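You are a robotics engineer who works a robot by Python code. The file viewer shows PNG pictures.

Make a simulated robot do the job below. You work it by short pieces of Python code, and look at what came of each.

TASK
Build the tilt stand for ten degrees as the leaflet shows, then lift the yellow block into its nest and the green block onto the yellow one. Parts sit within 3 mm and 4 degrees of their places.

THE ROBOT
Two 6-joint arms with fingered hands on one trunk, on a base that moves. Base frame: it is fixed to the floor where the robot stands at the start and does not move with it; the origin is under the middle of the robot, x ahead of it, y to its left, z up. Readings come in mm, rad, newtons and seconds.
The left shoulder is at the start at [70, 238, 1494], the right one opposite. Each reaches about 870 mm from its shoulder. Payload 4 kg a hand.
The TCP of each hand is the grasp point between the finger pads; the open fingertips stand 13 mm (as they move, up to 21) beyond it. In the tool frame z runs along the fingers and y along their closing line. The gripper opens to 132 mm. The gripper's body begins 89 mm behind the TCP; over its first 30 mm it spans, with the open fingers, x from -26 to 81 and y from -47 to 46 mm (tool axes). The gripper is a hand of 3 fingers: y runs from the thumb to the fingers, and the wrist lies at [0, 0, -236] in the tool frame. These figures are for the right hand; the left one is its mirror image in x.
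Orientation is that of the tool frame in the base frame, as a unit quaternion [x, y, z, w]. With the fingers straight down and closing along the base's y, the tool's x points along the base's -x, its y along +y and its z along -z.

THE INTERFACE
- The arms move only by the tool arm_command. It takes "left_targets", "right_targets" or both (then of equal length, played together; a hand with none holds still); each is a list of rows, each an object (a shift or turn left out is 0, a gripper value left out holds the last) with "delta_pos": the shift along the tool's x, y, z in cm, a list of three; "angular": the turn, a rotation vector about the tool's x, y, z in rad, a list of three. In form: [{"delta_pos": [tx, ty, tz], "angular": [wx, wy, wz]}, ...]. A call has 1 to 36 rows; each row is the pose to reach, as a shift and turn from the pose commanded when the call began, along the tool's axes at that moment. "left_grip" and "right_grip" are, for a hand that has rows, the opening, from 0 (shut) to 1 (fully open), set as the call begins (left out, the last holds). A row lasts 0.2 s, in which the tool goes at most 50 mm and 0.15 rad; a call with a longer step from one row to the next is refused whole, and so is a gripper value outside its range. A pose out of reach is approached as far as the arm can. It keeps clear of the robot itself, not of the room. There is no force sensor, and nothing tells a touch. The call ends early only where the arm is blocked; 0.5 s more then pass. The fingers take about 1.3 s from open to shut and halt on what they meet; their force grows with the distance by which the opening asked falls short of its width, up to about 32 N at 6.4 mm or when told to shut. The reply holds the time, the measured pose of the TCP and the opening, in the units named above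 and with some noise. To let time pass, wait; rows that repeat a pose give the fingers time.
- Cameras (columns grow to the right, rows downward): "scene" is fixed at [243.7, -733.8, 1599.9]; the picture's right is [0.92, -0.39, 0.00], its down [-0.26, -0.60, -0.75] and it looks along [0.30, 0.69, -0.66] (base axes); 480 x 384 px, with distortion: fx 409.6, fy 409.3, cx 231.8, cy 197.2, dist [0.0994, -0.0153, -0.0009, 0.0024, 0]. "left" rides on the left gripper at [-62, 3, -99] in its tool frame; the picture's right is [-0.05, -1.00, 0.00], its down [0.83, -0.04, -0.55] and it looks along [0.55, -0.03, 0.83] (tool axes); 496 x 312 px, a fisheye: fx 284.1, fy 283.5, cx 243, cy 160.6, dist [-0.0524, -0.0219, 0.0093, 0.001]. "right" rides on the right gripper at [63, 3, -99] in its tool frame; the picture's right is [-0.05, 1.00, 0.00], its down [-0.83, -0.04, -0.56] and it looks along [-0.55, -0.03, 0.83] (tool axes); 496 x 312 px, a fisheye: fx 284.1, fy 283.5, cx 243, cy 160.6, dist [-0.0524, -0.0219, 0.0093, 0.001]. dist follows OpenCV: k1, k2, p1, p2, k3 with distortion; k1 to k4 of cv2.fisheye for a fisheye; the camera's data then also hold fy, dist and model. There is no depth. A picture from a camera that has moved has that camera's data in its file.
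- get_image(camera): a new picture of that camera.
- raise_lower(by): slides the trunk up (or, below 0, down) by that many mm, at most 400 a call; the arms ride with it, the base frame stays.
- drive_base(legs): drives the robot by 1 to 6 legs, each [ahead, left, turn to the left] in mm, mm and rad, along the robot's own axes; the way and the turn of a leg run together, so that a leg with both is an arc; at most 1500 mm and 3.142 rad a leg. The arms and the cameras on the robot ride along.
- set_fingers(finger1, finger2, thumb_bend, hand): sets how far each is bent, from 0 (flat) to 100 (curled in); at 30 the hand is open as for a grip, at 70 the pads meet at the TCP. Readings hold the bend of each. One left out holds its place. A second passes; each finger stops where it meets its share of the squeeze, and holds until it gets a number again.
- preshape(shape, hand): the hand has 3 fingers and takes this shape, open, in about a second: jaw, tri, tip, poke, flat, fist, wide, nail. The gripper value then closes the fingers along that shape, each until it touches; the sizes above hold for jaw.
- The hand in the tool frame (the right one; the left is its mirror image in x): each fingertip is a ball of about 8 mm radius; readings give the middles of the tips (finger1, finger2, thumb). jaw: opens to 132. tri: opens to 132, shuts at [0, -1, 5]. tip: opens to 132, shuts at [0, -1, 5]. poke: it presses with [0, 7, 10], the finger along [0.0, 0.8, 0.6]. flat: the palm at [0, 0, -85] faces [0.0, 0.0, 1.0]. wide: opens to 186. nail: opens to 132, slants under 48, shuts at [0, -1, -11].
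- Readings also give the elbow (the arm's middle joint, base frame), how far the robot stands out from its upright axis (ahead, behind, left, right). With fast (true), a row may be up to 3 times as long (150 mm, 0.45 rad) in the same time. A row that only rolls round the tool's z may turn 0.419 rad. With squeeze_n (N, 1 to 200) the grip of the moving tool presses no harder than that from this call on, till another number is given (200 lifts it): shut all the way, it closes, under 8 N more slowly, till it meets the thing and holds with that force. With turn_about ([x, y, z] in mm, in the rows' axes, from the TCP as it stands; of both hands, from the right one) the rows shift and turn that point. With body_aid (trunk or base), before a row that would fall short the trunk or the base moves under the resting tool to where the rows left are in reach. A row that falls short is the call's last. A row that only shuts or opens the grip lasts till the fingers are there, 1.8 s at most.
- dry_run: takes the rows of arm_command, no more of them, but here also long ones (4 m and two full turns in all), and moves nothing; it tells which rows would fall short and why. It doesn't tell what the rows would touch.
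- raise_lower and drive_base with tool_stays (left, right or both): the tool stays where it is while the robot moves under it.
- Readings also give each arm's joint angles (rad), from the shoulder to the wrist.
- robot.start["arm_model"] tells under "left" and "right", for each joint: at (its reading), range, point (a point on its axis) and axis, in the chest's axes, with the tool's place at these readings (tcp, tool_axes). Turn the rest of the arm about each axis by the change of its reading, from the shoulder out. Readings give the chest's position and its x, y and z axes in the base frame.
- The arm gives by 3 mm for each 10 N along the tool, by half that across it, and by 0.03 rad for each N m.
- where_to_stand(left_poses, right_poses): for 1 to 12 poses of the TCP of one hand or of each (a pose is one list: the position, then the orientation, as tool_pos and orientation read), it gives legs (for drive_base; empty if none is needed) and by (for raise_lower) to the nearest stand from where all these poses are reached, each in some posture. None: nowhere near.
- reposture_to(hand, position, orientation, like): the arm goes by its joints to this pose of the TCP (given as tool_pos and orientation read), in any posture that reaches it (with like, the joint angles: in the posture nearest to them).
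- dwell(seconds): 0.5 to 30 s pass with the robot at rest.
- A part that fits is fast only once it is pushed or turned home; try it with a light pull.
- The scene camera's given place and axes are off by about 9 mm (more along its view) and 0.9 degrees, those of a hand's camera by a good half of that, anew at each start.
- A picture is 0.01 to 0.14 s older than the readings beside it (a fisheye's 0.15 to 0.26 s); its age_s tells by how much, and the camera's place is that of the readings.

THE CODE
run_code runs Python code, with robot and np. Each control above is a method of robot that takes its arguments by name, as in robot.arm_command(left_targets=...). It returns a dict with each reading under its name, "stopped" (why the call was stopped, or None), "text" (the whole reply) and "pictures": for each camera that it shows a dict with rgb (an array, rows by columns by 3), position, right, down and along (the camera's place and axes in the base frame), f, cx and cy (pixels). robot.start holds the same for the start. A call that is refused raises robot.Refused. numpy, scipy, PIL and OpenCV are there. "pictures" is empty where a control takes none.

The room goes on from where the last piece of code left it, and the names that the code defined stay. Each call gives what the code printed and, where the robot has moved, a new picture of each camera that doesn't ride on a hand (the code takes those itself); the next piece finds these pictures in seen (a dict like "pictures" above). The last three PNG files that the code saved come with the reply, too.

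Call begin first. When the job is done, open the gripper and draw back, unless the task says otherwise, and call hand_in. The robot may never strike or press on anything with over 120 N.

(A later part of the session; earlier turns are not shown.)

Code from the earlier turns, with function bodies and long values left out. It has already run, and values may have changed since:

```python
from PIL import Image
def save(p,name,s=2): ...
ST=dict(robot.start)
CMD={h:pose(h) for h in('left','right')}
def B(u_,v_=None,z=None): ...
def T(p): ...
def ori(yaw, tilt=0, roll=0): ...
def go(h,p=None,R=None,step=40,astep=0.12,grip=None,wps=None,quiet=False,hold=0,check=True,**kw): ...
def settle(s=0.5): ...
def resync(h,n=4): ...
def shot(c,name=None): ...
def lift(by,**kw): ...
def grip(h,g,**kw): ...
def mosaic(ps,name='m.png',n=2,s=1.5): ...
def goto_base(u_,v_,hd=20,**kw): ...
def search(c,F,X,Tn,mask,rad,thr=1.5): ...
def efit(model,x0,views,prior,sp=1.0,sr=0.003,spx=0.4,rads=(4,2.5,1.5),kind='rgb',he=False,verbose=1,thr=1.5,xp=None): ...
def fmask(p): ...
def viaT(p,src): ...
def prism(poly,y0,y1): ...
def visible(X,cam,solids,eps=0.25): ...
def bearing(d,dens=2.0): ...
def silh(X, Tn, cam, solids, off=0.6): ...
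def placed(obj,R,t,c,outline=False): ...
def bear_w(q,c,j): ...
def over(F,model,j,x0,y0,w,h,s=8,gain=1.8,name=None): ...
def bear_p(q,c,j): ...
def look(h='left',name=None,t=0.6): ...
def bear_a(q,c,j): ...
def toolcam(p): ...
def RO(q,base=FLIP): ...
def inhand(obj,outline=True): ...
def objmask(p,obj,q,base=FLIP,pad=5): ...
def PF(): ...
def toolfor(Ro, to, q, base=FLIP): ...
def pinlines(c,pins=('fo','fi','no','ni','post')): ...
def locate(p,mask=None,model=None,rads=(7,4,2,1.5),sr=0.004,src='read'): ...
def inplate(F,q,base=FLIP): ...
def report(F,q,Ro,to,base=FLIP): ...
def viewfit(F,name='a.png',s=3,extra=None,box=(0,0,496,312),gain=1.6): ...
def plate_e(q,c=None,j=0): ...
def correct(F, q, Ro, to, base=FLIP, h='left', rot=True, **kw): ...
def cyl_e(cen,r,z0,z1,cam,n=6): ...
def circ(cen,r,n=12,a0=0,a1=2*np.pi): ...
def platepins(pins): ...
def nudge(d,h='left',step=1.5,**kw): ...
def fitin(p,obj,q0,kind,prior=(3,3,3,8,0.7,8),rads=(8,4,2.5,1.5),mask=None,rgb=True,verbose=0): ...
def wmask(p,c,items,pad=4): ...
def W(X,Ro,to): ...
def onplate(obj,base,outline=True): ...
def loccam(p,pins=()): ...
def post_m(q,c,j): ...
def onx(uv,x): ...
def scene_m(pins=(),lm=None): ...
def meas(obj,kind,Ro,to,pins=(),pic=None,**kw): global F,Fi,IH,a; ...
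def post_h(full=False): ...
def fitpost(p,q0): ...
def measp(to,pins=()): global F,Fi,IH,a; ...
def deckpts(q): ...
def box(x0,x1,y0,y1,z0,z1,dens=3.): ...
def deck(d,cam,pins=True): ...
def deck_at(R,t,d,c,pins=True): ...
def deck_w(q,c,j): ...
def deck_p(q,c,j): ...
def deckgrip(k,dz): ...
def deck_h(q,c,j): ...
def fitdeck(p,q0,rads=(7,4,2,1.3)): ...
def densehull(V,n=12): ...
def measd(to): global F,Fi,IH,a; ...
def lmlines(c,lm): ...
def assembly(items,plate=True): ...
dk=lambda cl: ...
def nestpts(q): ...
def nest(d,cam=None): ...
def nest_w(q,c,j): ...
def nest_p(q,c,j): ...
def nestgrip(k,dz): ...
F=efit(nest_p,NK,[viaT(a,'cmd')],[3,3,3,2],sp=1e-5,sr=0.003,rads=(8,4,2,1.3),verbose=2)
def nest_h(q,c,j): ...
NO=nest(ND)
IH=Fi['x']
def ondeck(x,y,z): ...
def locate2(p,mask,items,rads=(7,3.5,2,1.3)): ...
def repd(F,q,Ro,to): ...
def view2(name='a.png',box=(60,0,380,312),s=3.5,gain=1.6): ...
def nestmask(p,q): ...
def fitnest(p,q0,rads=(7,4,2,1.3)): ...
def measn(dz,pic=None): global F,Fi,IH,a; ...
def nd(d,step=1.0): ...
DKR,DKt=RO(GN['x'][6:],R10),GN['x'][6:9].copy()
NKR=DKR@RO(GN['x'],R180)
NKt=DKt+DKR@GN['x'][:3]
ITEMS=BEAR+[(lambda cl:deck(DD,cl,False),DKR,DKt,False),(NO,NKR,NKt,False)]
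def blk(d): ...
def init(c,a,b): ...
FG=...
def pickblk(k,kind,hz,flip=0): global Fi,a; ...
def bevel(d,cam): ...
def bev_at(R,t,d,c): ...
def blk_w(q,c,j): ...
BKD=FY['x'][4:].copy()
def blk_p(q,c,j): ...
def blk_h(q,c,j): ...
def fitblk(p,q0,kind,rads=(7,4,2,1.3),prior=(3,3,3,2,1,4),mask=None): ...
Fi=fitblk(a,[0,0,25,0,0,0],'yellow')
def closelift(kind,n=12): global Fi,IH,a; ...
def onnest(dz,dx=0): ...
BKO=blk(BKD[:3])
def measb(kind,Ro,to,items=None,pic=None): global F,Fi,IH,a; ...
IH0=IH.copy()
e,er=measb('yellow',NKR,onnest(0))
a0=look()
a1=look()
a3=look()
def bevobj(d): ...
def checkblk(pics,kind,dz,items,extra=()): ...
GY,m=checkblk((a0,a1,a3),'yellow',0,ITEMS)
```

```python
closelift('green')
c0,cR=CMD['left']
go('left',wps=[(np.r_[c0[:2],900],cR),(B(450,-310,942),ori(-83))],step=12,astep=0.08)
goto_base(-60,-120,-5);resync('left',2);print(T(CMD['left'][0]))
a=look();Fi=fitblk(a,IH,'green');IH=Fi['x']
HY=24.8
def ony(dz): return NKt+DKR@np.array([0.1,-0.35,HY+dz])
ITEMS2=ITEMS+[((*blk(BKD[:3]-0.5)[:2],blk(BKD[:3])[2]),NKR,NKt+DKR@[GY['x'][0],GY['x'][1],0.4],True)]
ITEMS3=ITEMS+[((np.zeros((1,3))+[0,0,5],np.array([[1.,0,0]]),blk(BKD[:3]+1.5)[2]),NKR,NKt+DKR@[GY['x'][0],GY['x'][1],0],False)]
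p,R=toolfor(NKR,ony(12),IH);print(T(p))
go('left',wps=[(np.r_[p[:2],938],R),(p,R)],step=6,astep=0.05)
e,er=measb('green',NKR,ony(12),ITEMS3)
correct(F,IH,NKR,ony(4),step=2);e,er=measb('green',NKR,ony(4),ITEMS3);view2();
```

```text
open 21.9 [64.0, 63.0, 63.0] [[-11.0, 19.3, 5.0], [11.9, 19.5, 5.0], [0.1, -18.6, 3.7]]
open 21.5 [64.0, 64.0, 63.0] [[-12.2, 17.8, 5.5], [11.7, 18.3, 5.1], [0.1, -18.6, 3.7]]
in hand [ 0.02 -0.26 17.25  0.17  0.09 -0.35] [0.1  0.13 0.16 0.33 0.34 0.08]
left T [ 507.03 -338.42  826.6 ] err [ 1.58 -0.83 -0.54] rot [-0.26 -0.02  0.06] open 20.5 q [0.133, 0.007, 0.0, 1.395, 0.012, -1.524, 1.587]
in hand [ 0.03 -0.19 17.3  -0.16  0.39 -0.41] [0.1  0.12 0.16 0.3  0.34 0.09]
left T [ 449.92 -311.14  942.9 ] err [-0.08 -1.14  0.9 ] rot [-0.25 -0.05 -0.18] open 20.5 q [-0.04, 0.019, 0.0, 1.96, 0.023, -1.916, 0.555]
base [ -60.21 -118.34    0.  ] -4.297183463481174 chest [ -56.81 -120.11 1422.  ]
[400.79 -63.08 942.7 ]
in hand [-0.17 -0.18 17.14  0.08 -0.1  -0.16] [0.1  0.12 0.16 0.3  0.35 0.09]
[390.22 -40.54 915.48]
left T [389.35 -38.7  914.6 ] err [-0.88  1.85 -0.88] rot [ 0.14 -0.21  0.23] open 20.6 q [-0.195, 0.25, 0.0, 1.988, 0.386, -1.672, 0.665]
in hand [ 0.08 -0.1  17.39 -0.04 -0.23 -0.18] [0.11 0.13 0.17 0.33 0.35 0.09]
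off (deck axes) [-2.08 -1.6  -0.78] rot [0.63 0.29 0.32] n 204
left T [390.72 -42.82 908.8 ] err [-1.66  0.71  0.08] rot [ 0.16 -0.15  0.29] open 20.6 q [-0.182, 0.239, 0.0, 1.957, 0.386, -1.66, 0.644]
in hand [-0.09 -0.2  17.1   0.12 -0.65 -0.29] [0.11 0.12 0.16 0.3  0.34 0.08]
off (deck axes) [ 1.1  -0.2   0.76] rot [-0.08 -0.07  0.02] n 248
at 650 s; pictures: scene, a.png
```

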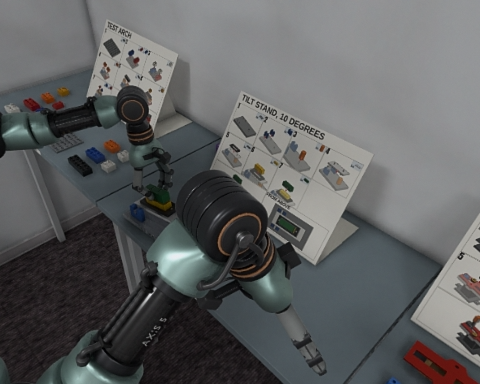

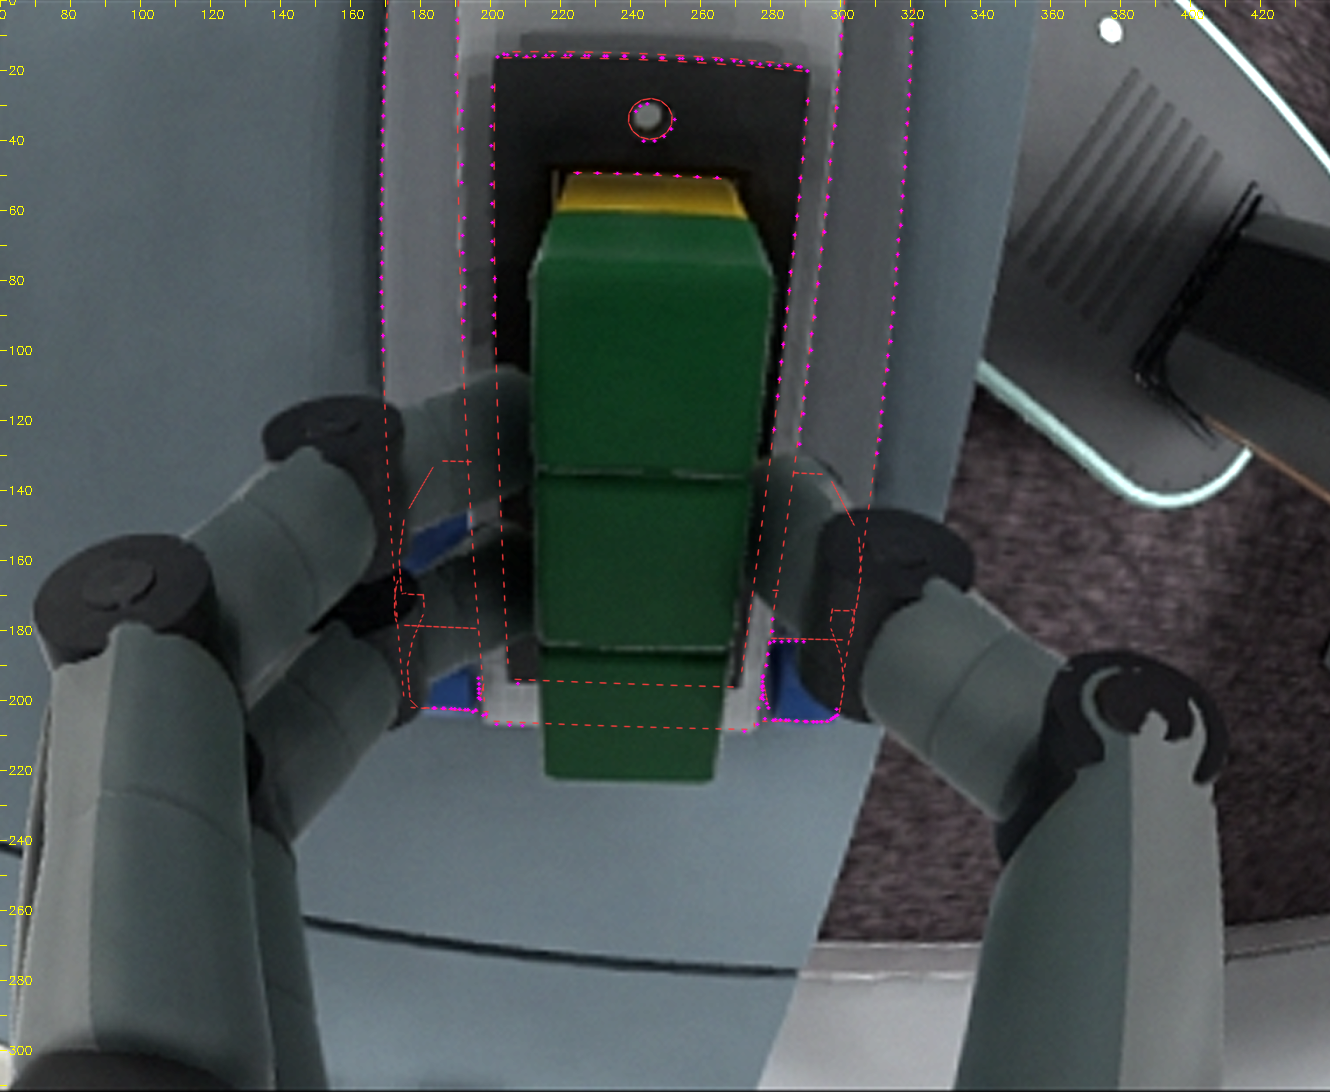

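```python
nd([-0.5*e[0],-0.5*e[1],-(e[2]+4-1.8)]);e,er=measb('green',NKR,ony(0),ITEMS3)
nd([-0.4*e[0],-0.4*e[1],-(e[2]+0.2)],step=0.7);e,er=measb('green',NKR,ony(0),ITEMS3);view2();
```

```text
in hand [ 0.13 -0.08 17.24 -0.22 -0.56 -0.24] [0.12 0.13 0.18 0.35 0.36 0.08]
off (deck axes) [0.61 1.22 1.1 ] rot [ 0.27 -0.15 -0.07] n 260
in hand [-0.34 -0.23 16.95  0.14  0.01 -0.31] [0.13 0.13 0.17 0.34 0.37 0.09]
off (deck axes) [0.44 0.31 0.44] rot [-0.11  0.48  0.04] n 256
at 653 s; pictures: scene, a.png
```

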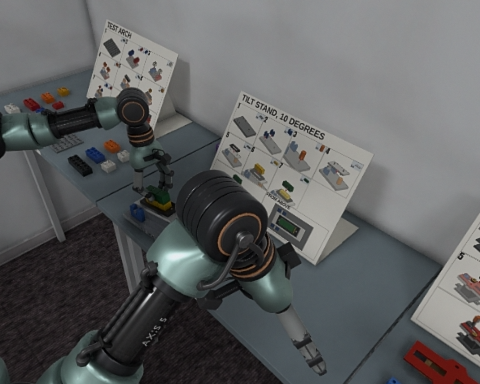

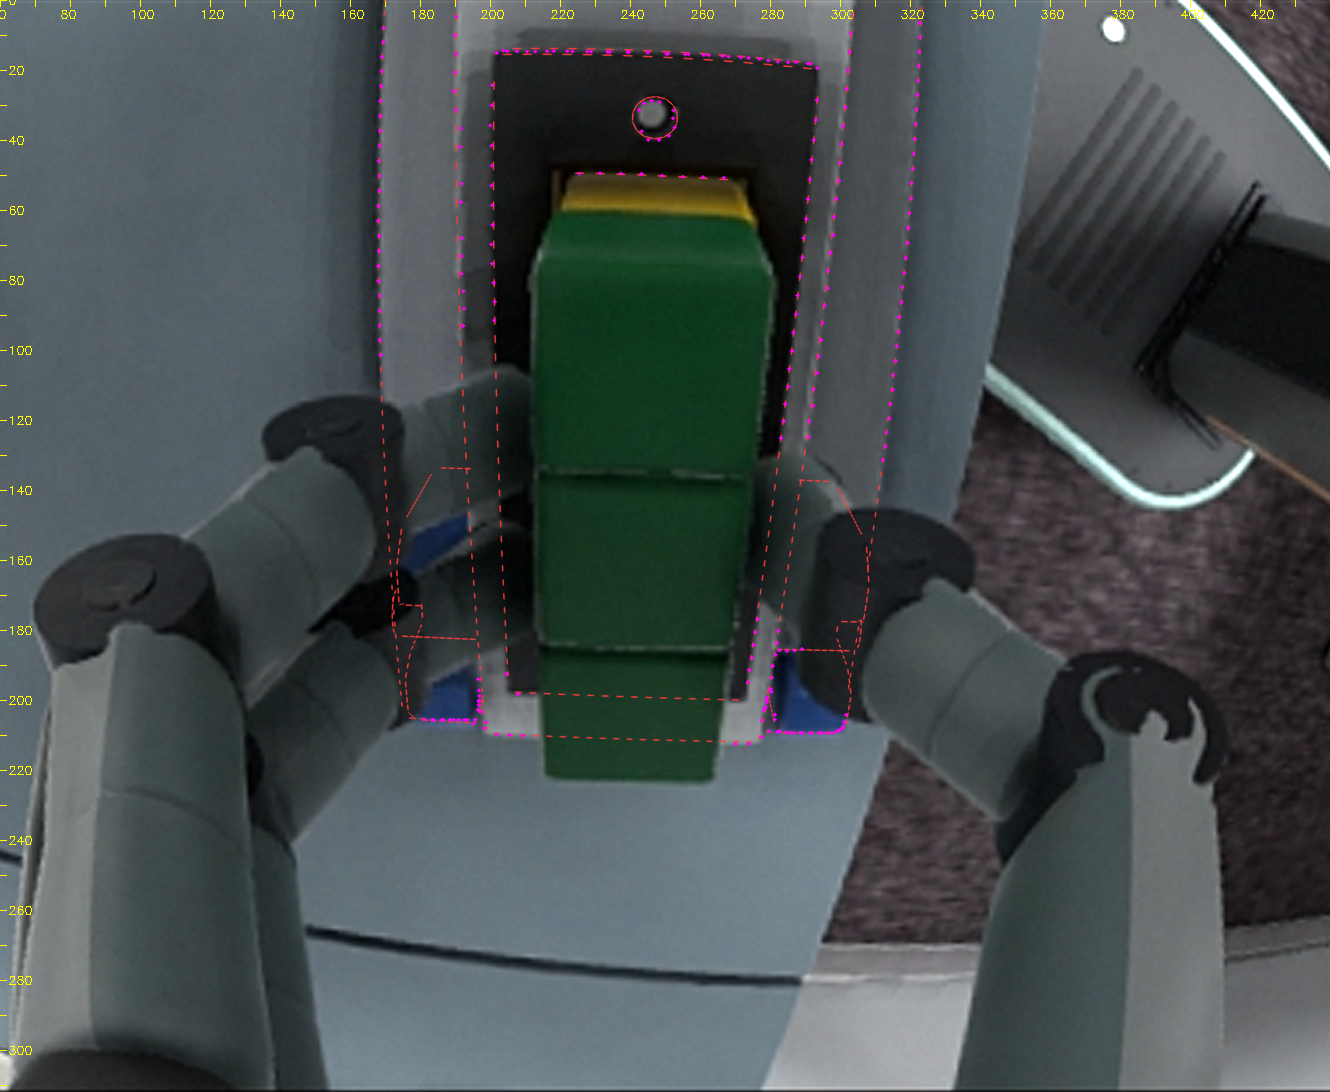

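```python
nd([0,0,-0.4]);grip('left',0.34,squeeze_n=5);a=look(t=1);Fi=fitblk(a,IH,'green')
a=look(t=5);Fi=fitblk(a,Fi['x'],'green')
nd([0,0,42],step=5);a0=look()
go('left',B(360,-50,955),ori(-180,16),grip=1.0,squeeze_n=20);a1=look()
go('left',B(400,-60,955),ori(-83,4),quiet=True)
go('left',B(450,-50,950),ori(0,-2));a3=look()
GG,m=checkblk((a0,a1,a3),'green',HY,ITEMS,(0,))
mosaic([over(GG,m,1,90,0,290,220,2.6),over(GG,m,2,100,20,290,220,2.6)],s=1)
```

```text
open 42.8 [57.0, 57.0, 57.0] [[-12.6, 29.5, 5.4], [12.3, 29.5, 4.2], [0.0, -30.5, 5.1]]
in hand [-0.18 -0.34 17.07 -0.07 -0.59 -0.36] [0.12 0.12 0.17 0.32 0.36 0.09]
in hand [-0.26 -0.47 16.98  0.18 -0.62 -0.41] [0.13 0.13 0.17 0.34 0.35 0.08]
Traceback (most recent call last):
  File "code95", line 5, in <module>
    go('left',B(360,-50,955),ori(-180,16),grip=1.0,squeeze_n=20);a1=look()
    ~~^^^^^^^^^^^^^^^^^^^^^^^^^^^^^^^^^^^^^^^^^^^^^^^^^^^^^^^^^^
  File "code12", line 12, in go
    raise RuntimeError('dry: '+d['text'])
RuntimeError: dry: left hand would fall short: row 15 (row 15: the arm would meet the robot's body; short by 3.0 mm and 0.122 rad; the last pose is in reach with the trunk moved by 50.0 mm; with body_aid the robot looks for a place from which the rows are in reach)
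left fingertips at the last pose, as now bent (base frame): [[355.0, 45.0, 946.0], [377.0, 53.0, 953.0], [345.0, 106.0, 950.0]]
at 663 s; pictures: scene
```

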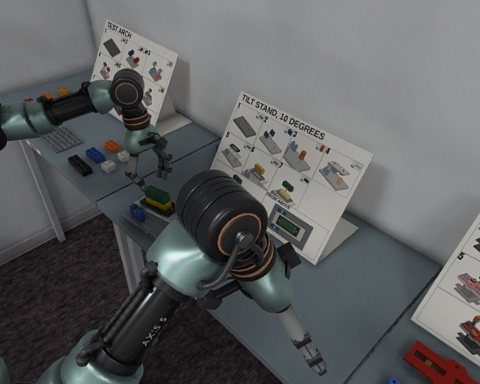

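```python
lift(60)
pics=[a0]
for pp,o in[((340,-30,965),ori(-180,14)),((400,-60,965),ori(-83,3)),((470,-50,965),ori(0,-6))]:
    try: go('left',B(*pp),o,grip=1.0,squeeze_n=20);pics.append(look())
    except RuntimeError as e: print(str(e)[:200])
GG,m=checkblk(pics,'green',HY,ITEMS,(0,))
mosaic([over(GG,m,j,90,0,300,260,2.5,1.5) for j in range(len(pics))],s=1)
```

```text
chest [ -57.47 -119.88 1480.6 ]
left T [338.39 -28.99 965.8 ] err [-1.61  1.01  0.8 ] rot [ 0.08 -0.02  0.09] open 130.9 q [-0.454, -0.087, 0.0, 2.164, -0.169, -1.482, -1.197]
left T [399.61 -60.2  965.3 ] err [-0.39 -0.2   0.3 ] rot [0.23 0.12 0.43] open 130.9 q [-0.101, -0.002, 0.0, 1.899, -0.028, -1.752, 0.546]
left T [469.46 -47.53 965.6 ] err [-0.54  2.47  0.6 ] rot [0.14 0.03 0.07] open 130.9 q [0.185, 0.157, 0.0, 1.56, 0.197, -1.838, 2.004]
x [-0.07 -0.18 24.3   0.42 -0.03  0.  ] 
 sd [0.11 0.14 0.13 0.3  0.17 0.07] n 336 med px 0.20
at 676 s; pictures: scene, m.png
```

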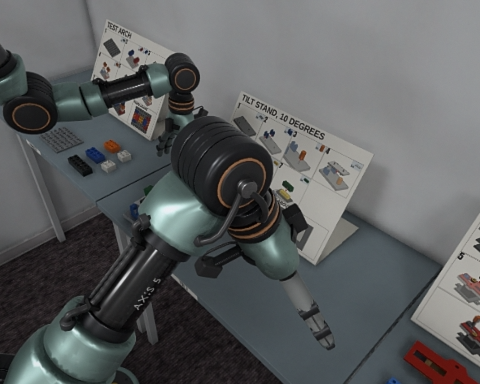

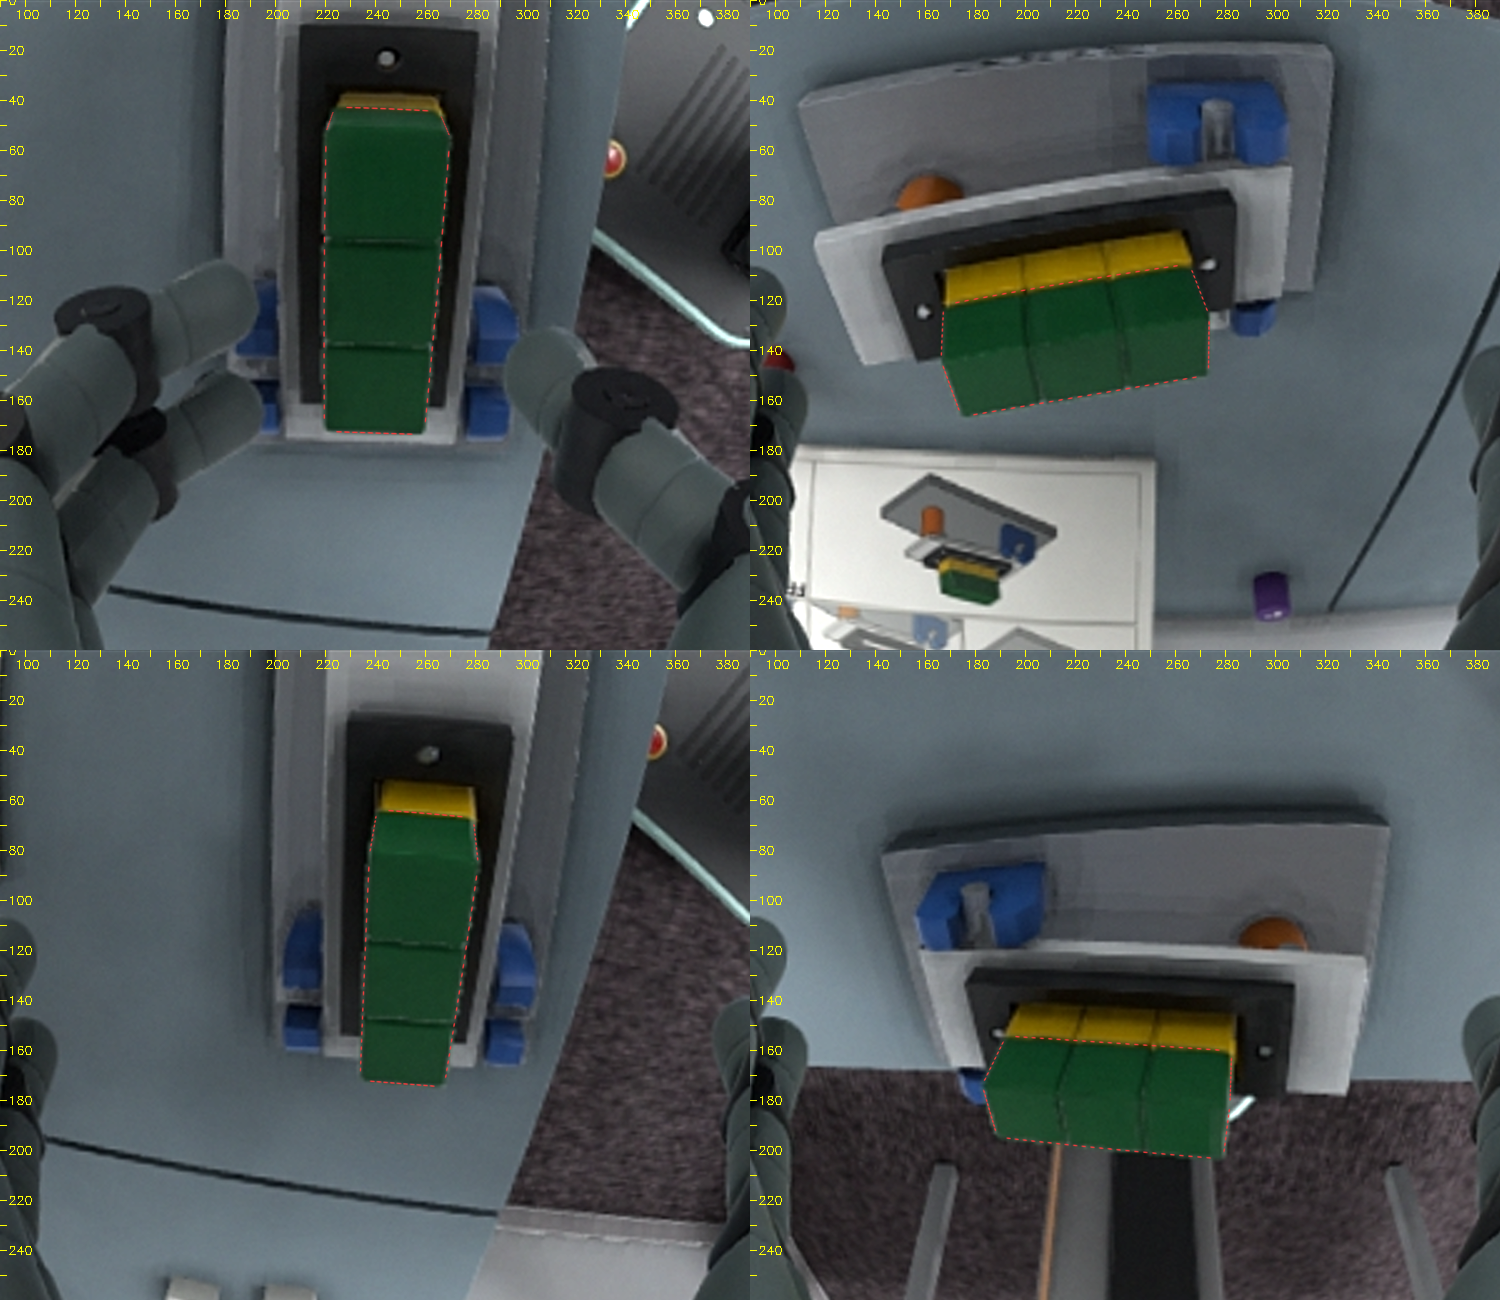

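```python
go('left',B(420,-65,985),ori(-90,3))
goto_base(-190,-150,-5);resync('left',2)
go('left',wps=[(B(290,-80,985),ori(-180,10)),(B(285,-70,900),ori(-180,32))],step=20)
b0=look();b1=look(t=20)
save(b1,'a.png',3);Image.fromarray(np.clip(np.rot90(np.array(Image.open('a.png')),2)*1.4,0,255).astype(np.uint8)).save('a.png')
GG2,m=checkblk([b0],'green',HY,ITEMS,(0,));GG3,m=checkblk([b1],'green',HY,ITEMS,(0,))
```

```text
left T [418.73 -63.23 985.9 ] err [-1.27  1.77  0.9 ] rot [0.22 0.08 0.21] open 130.9 q [-0.03, 0.019, 0.0, 1.892, -0.005, -1.815, 0.426]
base [-191.63 -153.41    0.  ] -3.953408786402681 chest [-189.13 -153.57 1480.7 ]
left T [285.6  -72.88 900.1 ] err [ 0.6  -2.88  0.1 ] rot [-0.07 -0.04 -0.14] open 130.9 q [-0.38, -0.07, 0.0, 1.815, -0.328, -0.929, -1.063]
x [-0.11  1.06 24.09  3.05  0.29  0.83] 
 sd [0.2  0.45 0.21 0.45 0.2  0.59] n 84 med px 0.15
x [ 0.05  0.48 24.21  2.21  0.02 -0.89] 
 sd [0.21 0.46 0.21 0.43 0.21 0.65] n 84 med px 0.15
at 709 s; pictures: scene, a.png
```

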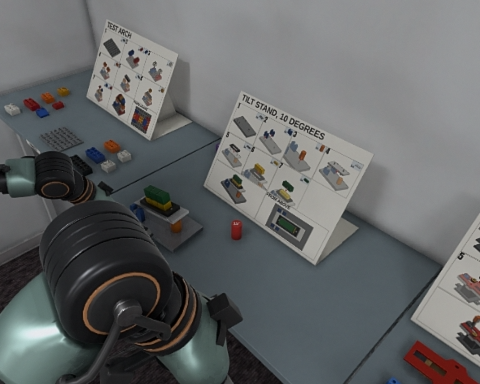

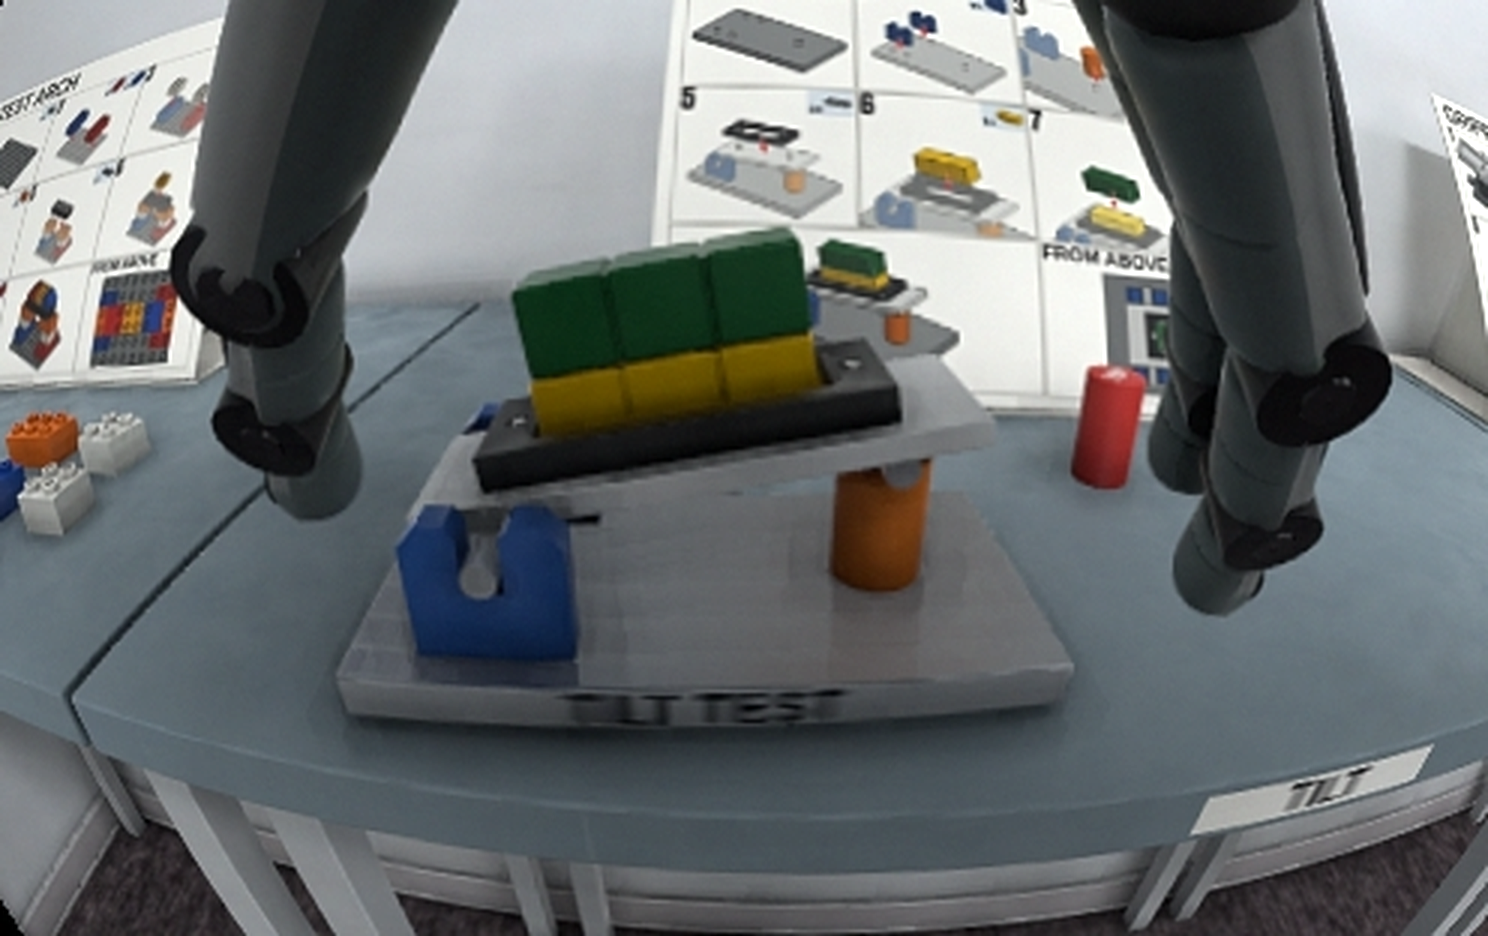

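```python
go('left',B(255,-45,1020),ori(-180,15),step=20)
s=shot('scene');save(s,'a.png',3);print(T(ST['left_tool_pos']),T(ST['right_tool_pos']),ST['left_opening'],ST['right_opening'])
```

```text
left T [ 255.61  -45.04 1020.3 ] err [ 0.61 -0.04  0.3 ] rot [ 0.19 -0.08 -0.35] open 130.9 q [-0.312, 0.127, 0.0, 2.236, 0.003, -1.686, -1.1]
[ 255.61  -45.04 1020.3 ] [ 128.92 -615.62 1167.5 ] 130.9 131.9
at 710 s; pictures: scene, a.png
```

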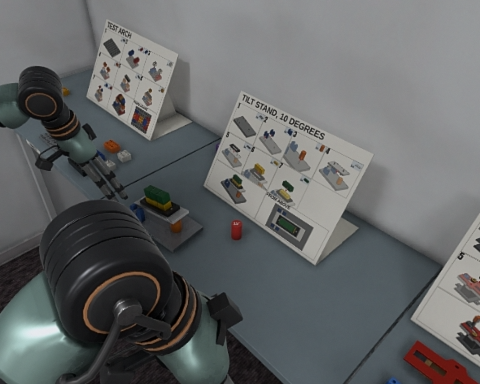

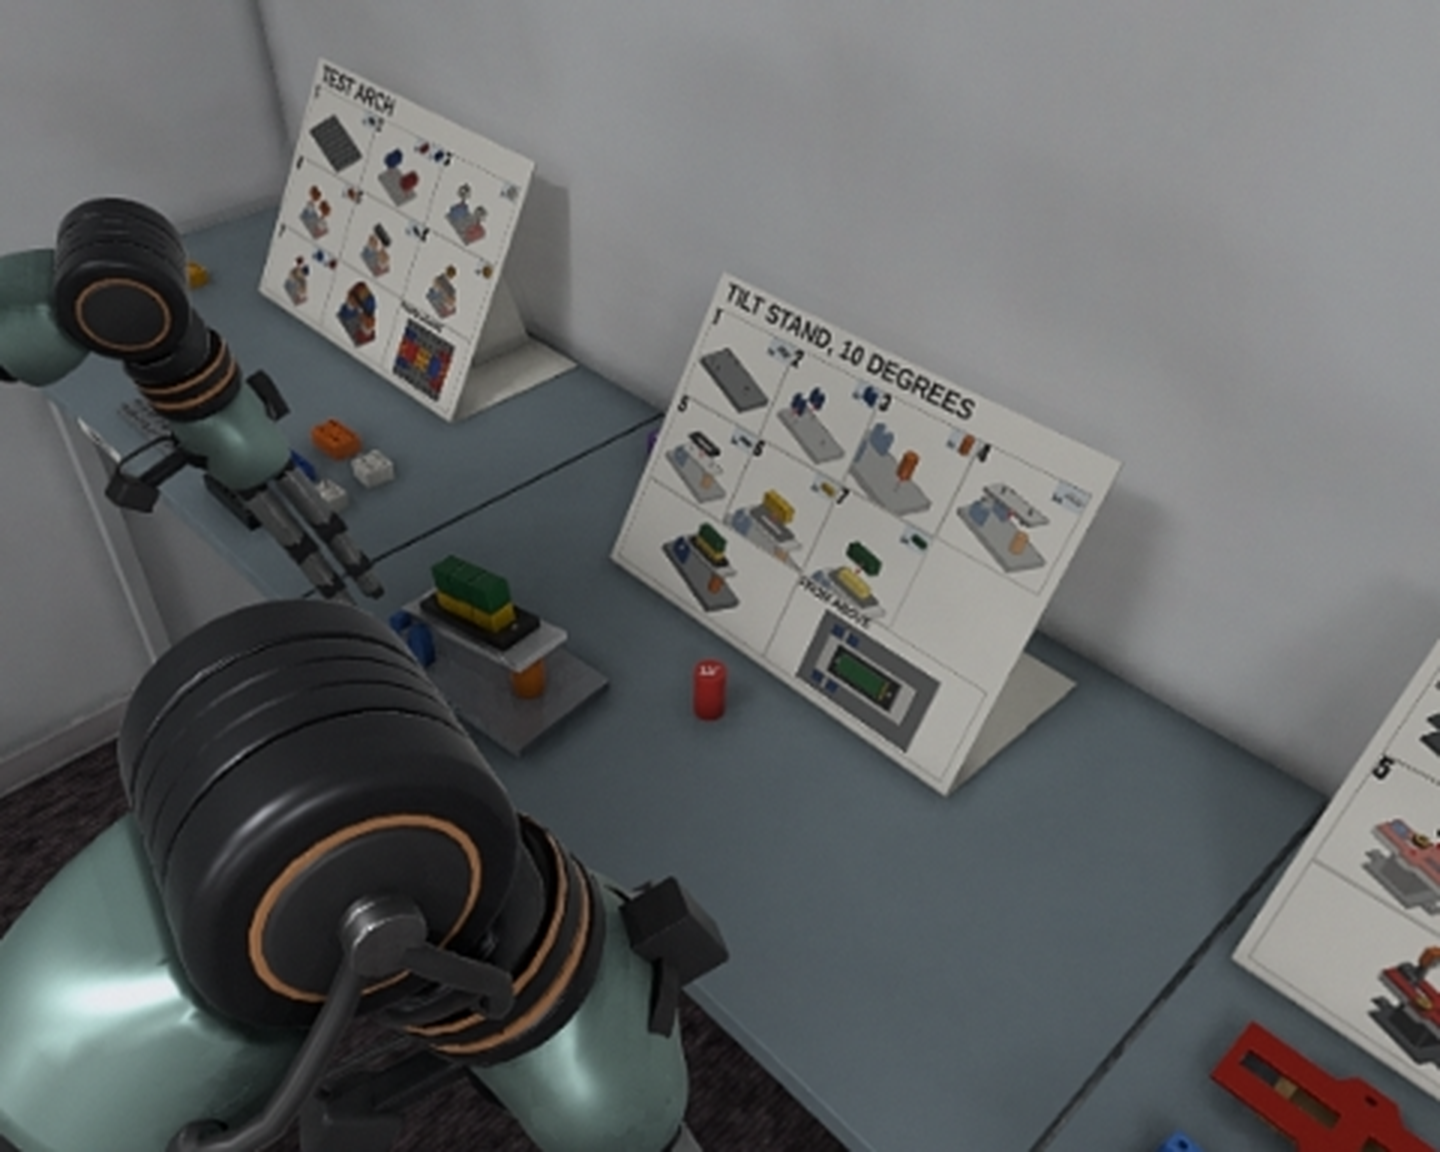

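Request:
hand_in()

```text
Handed in.
```

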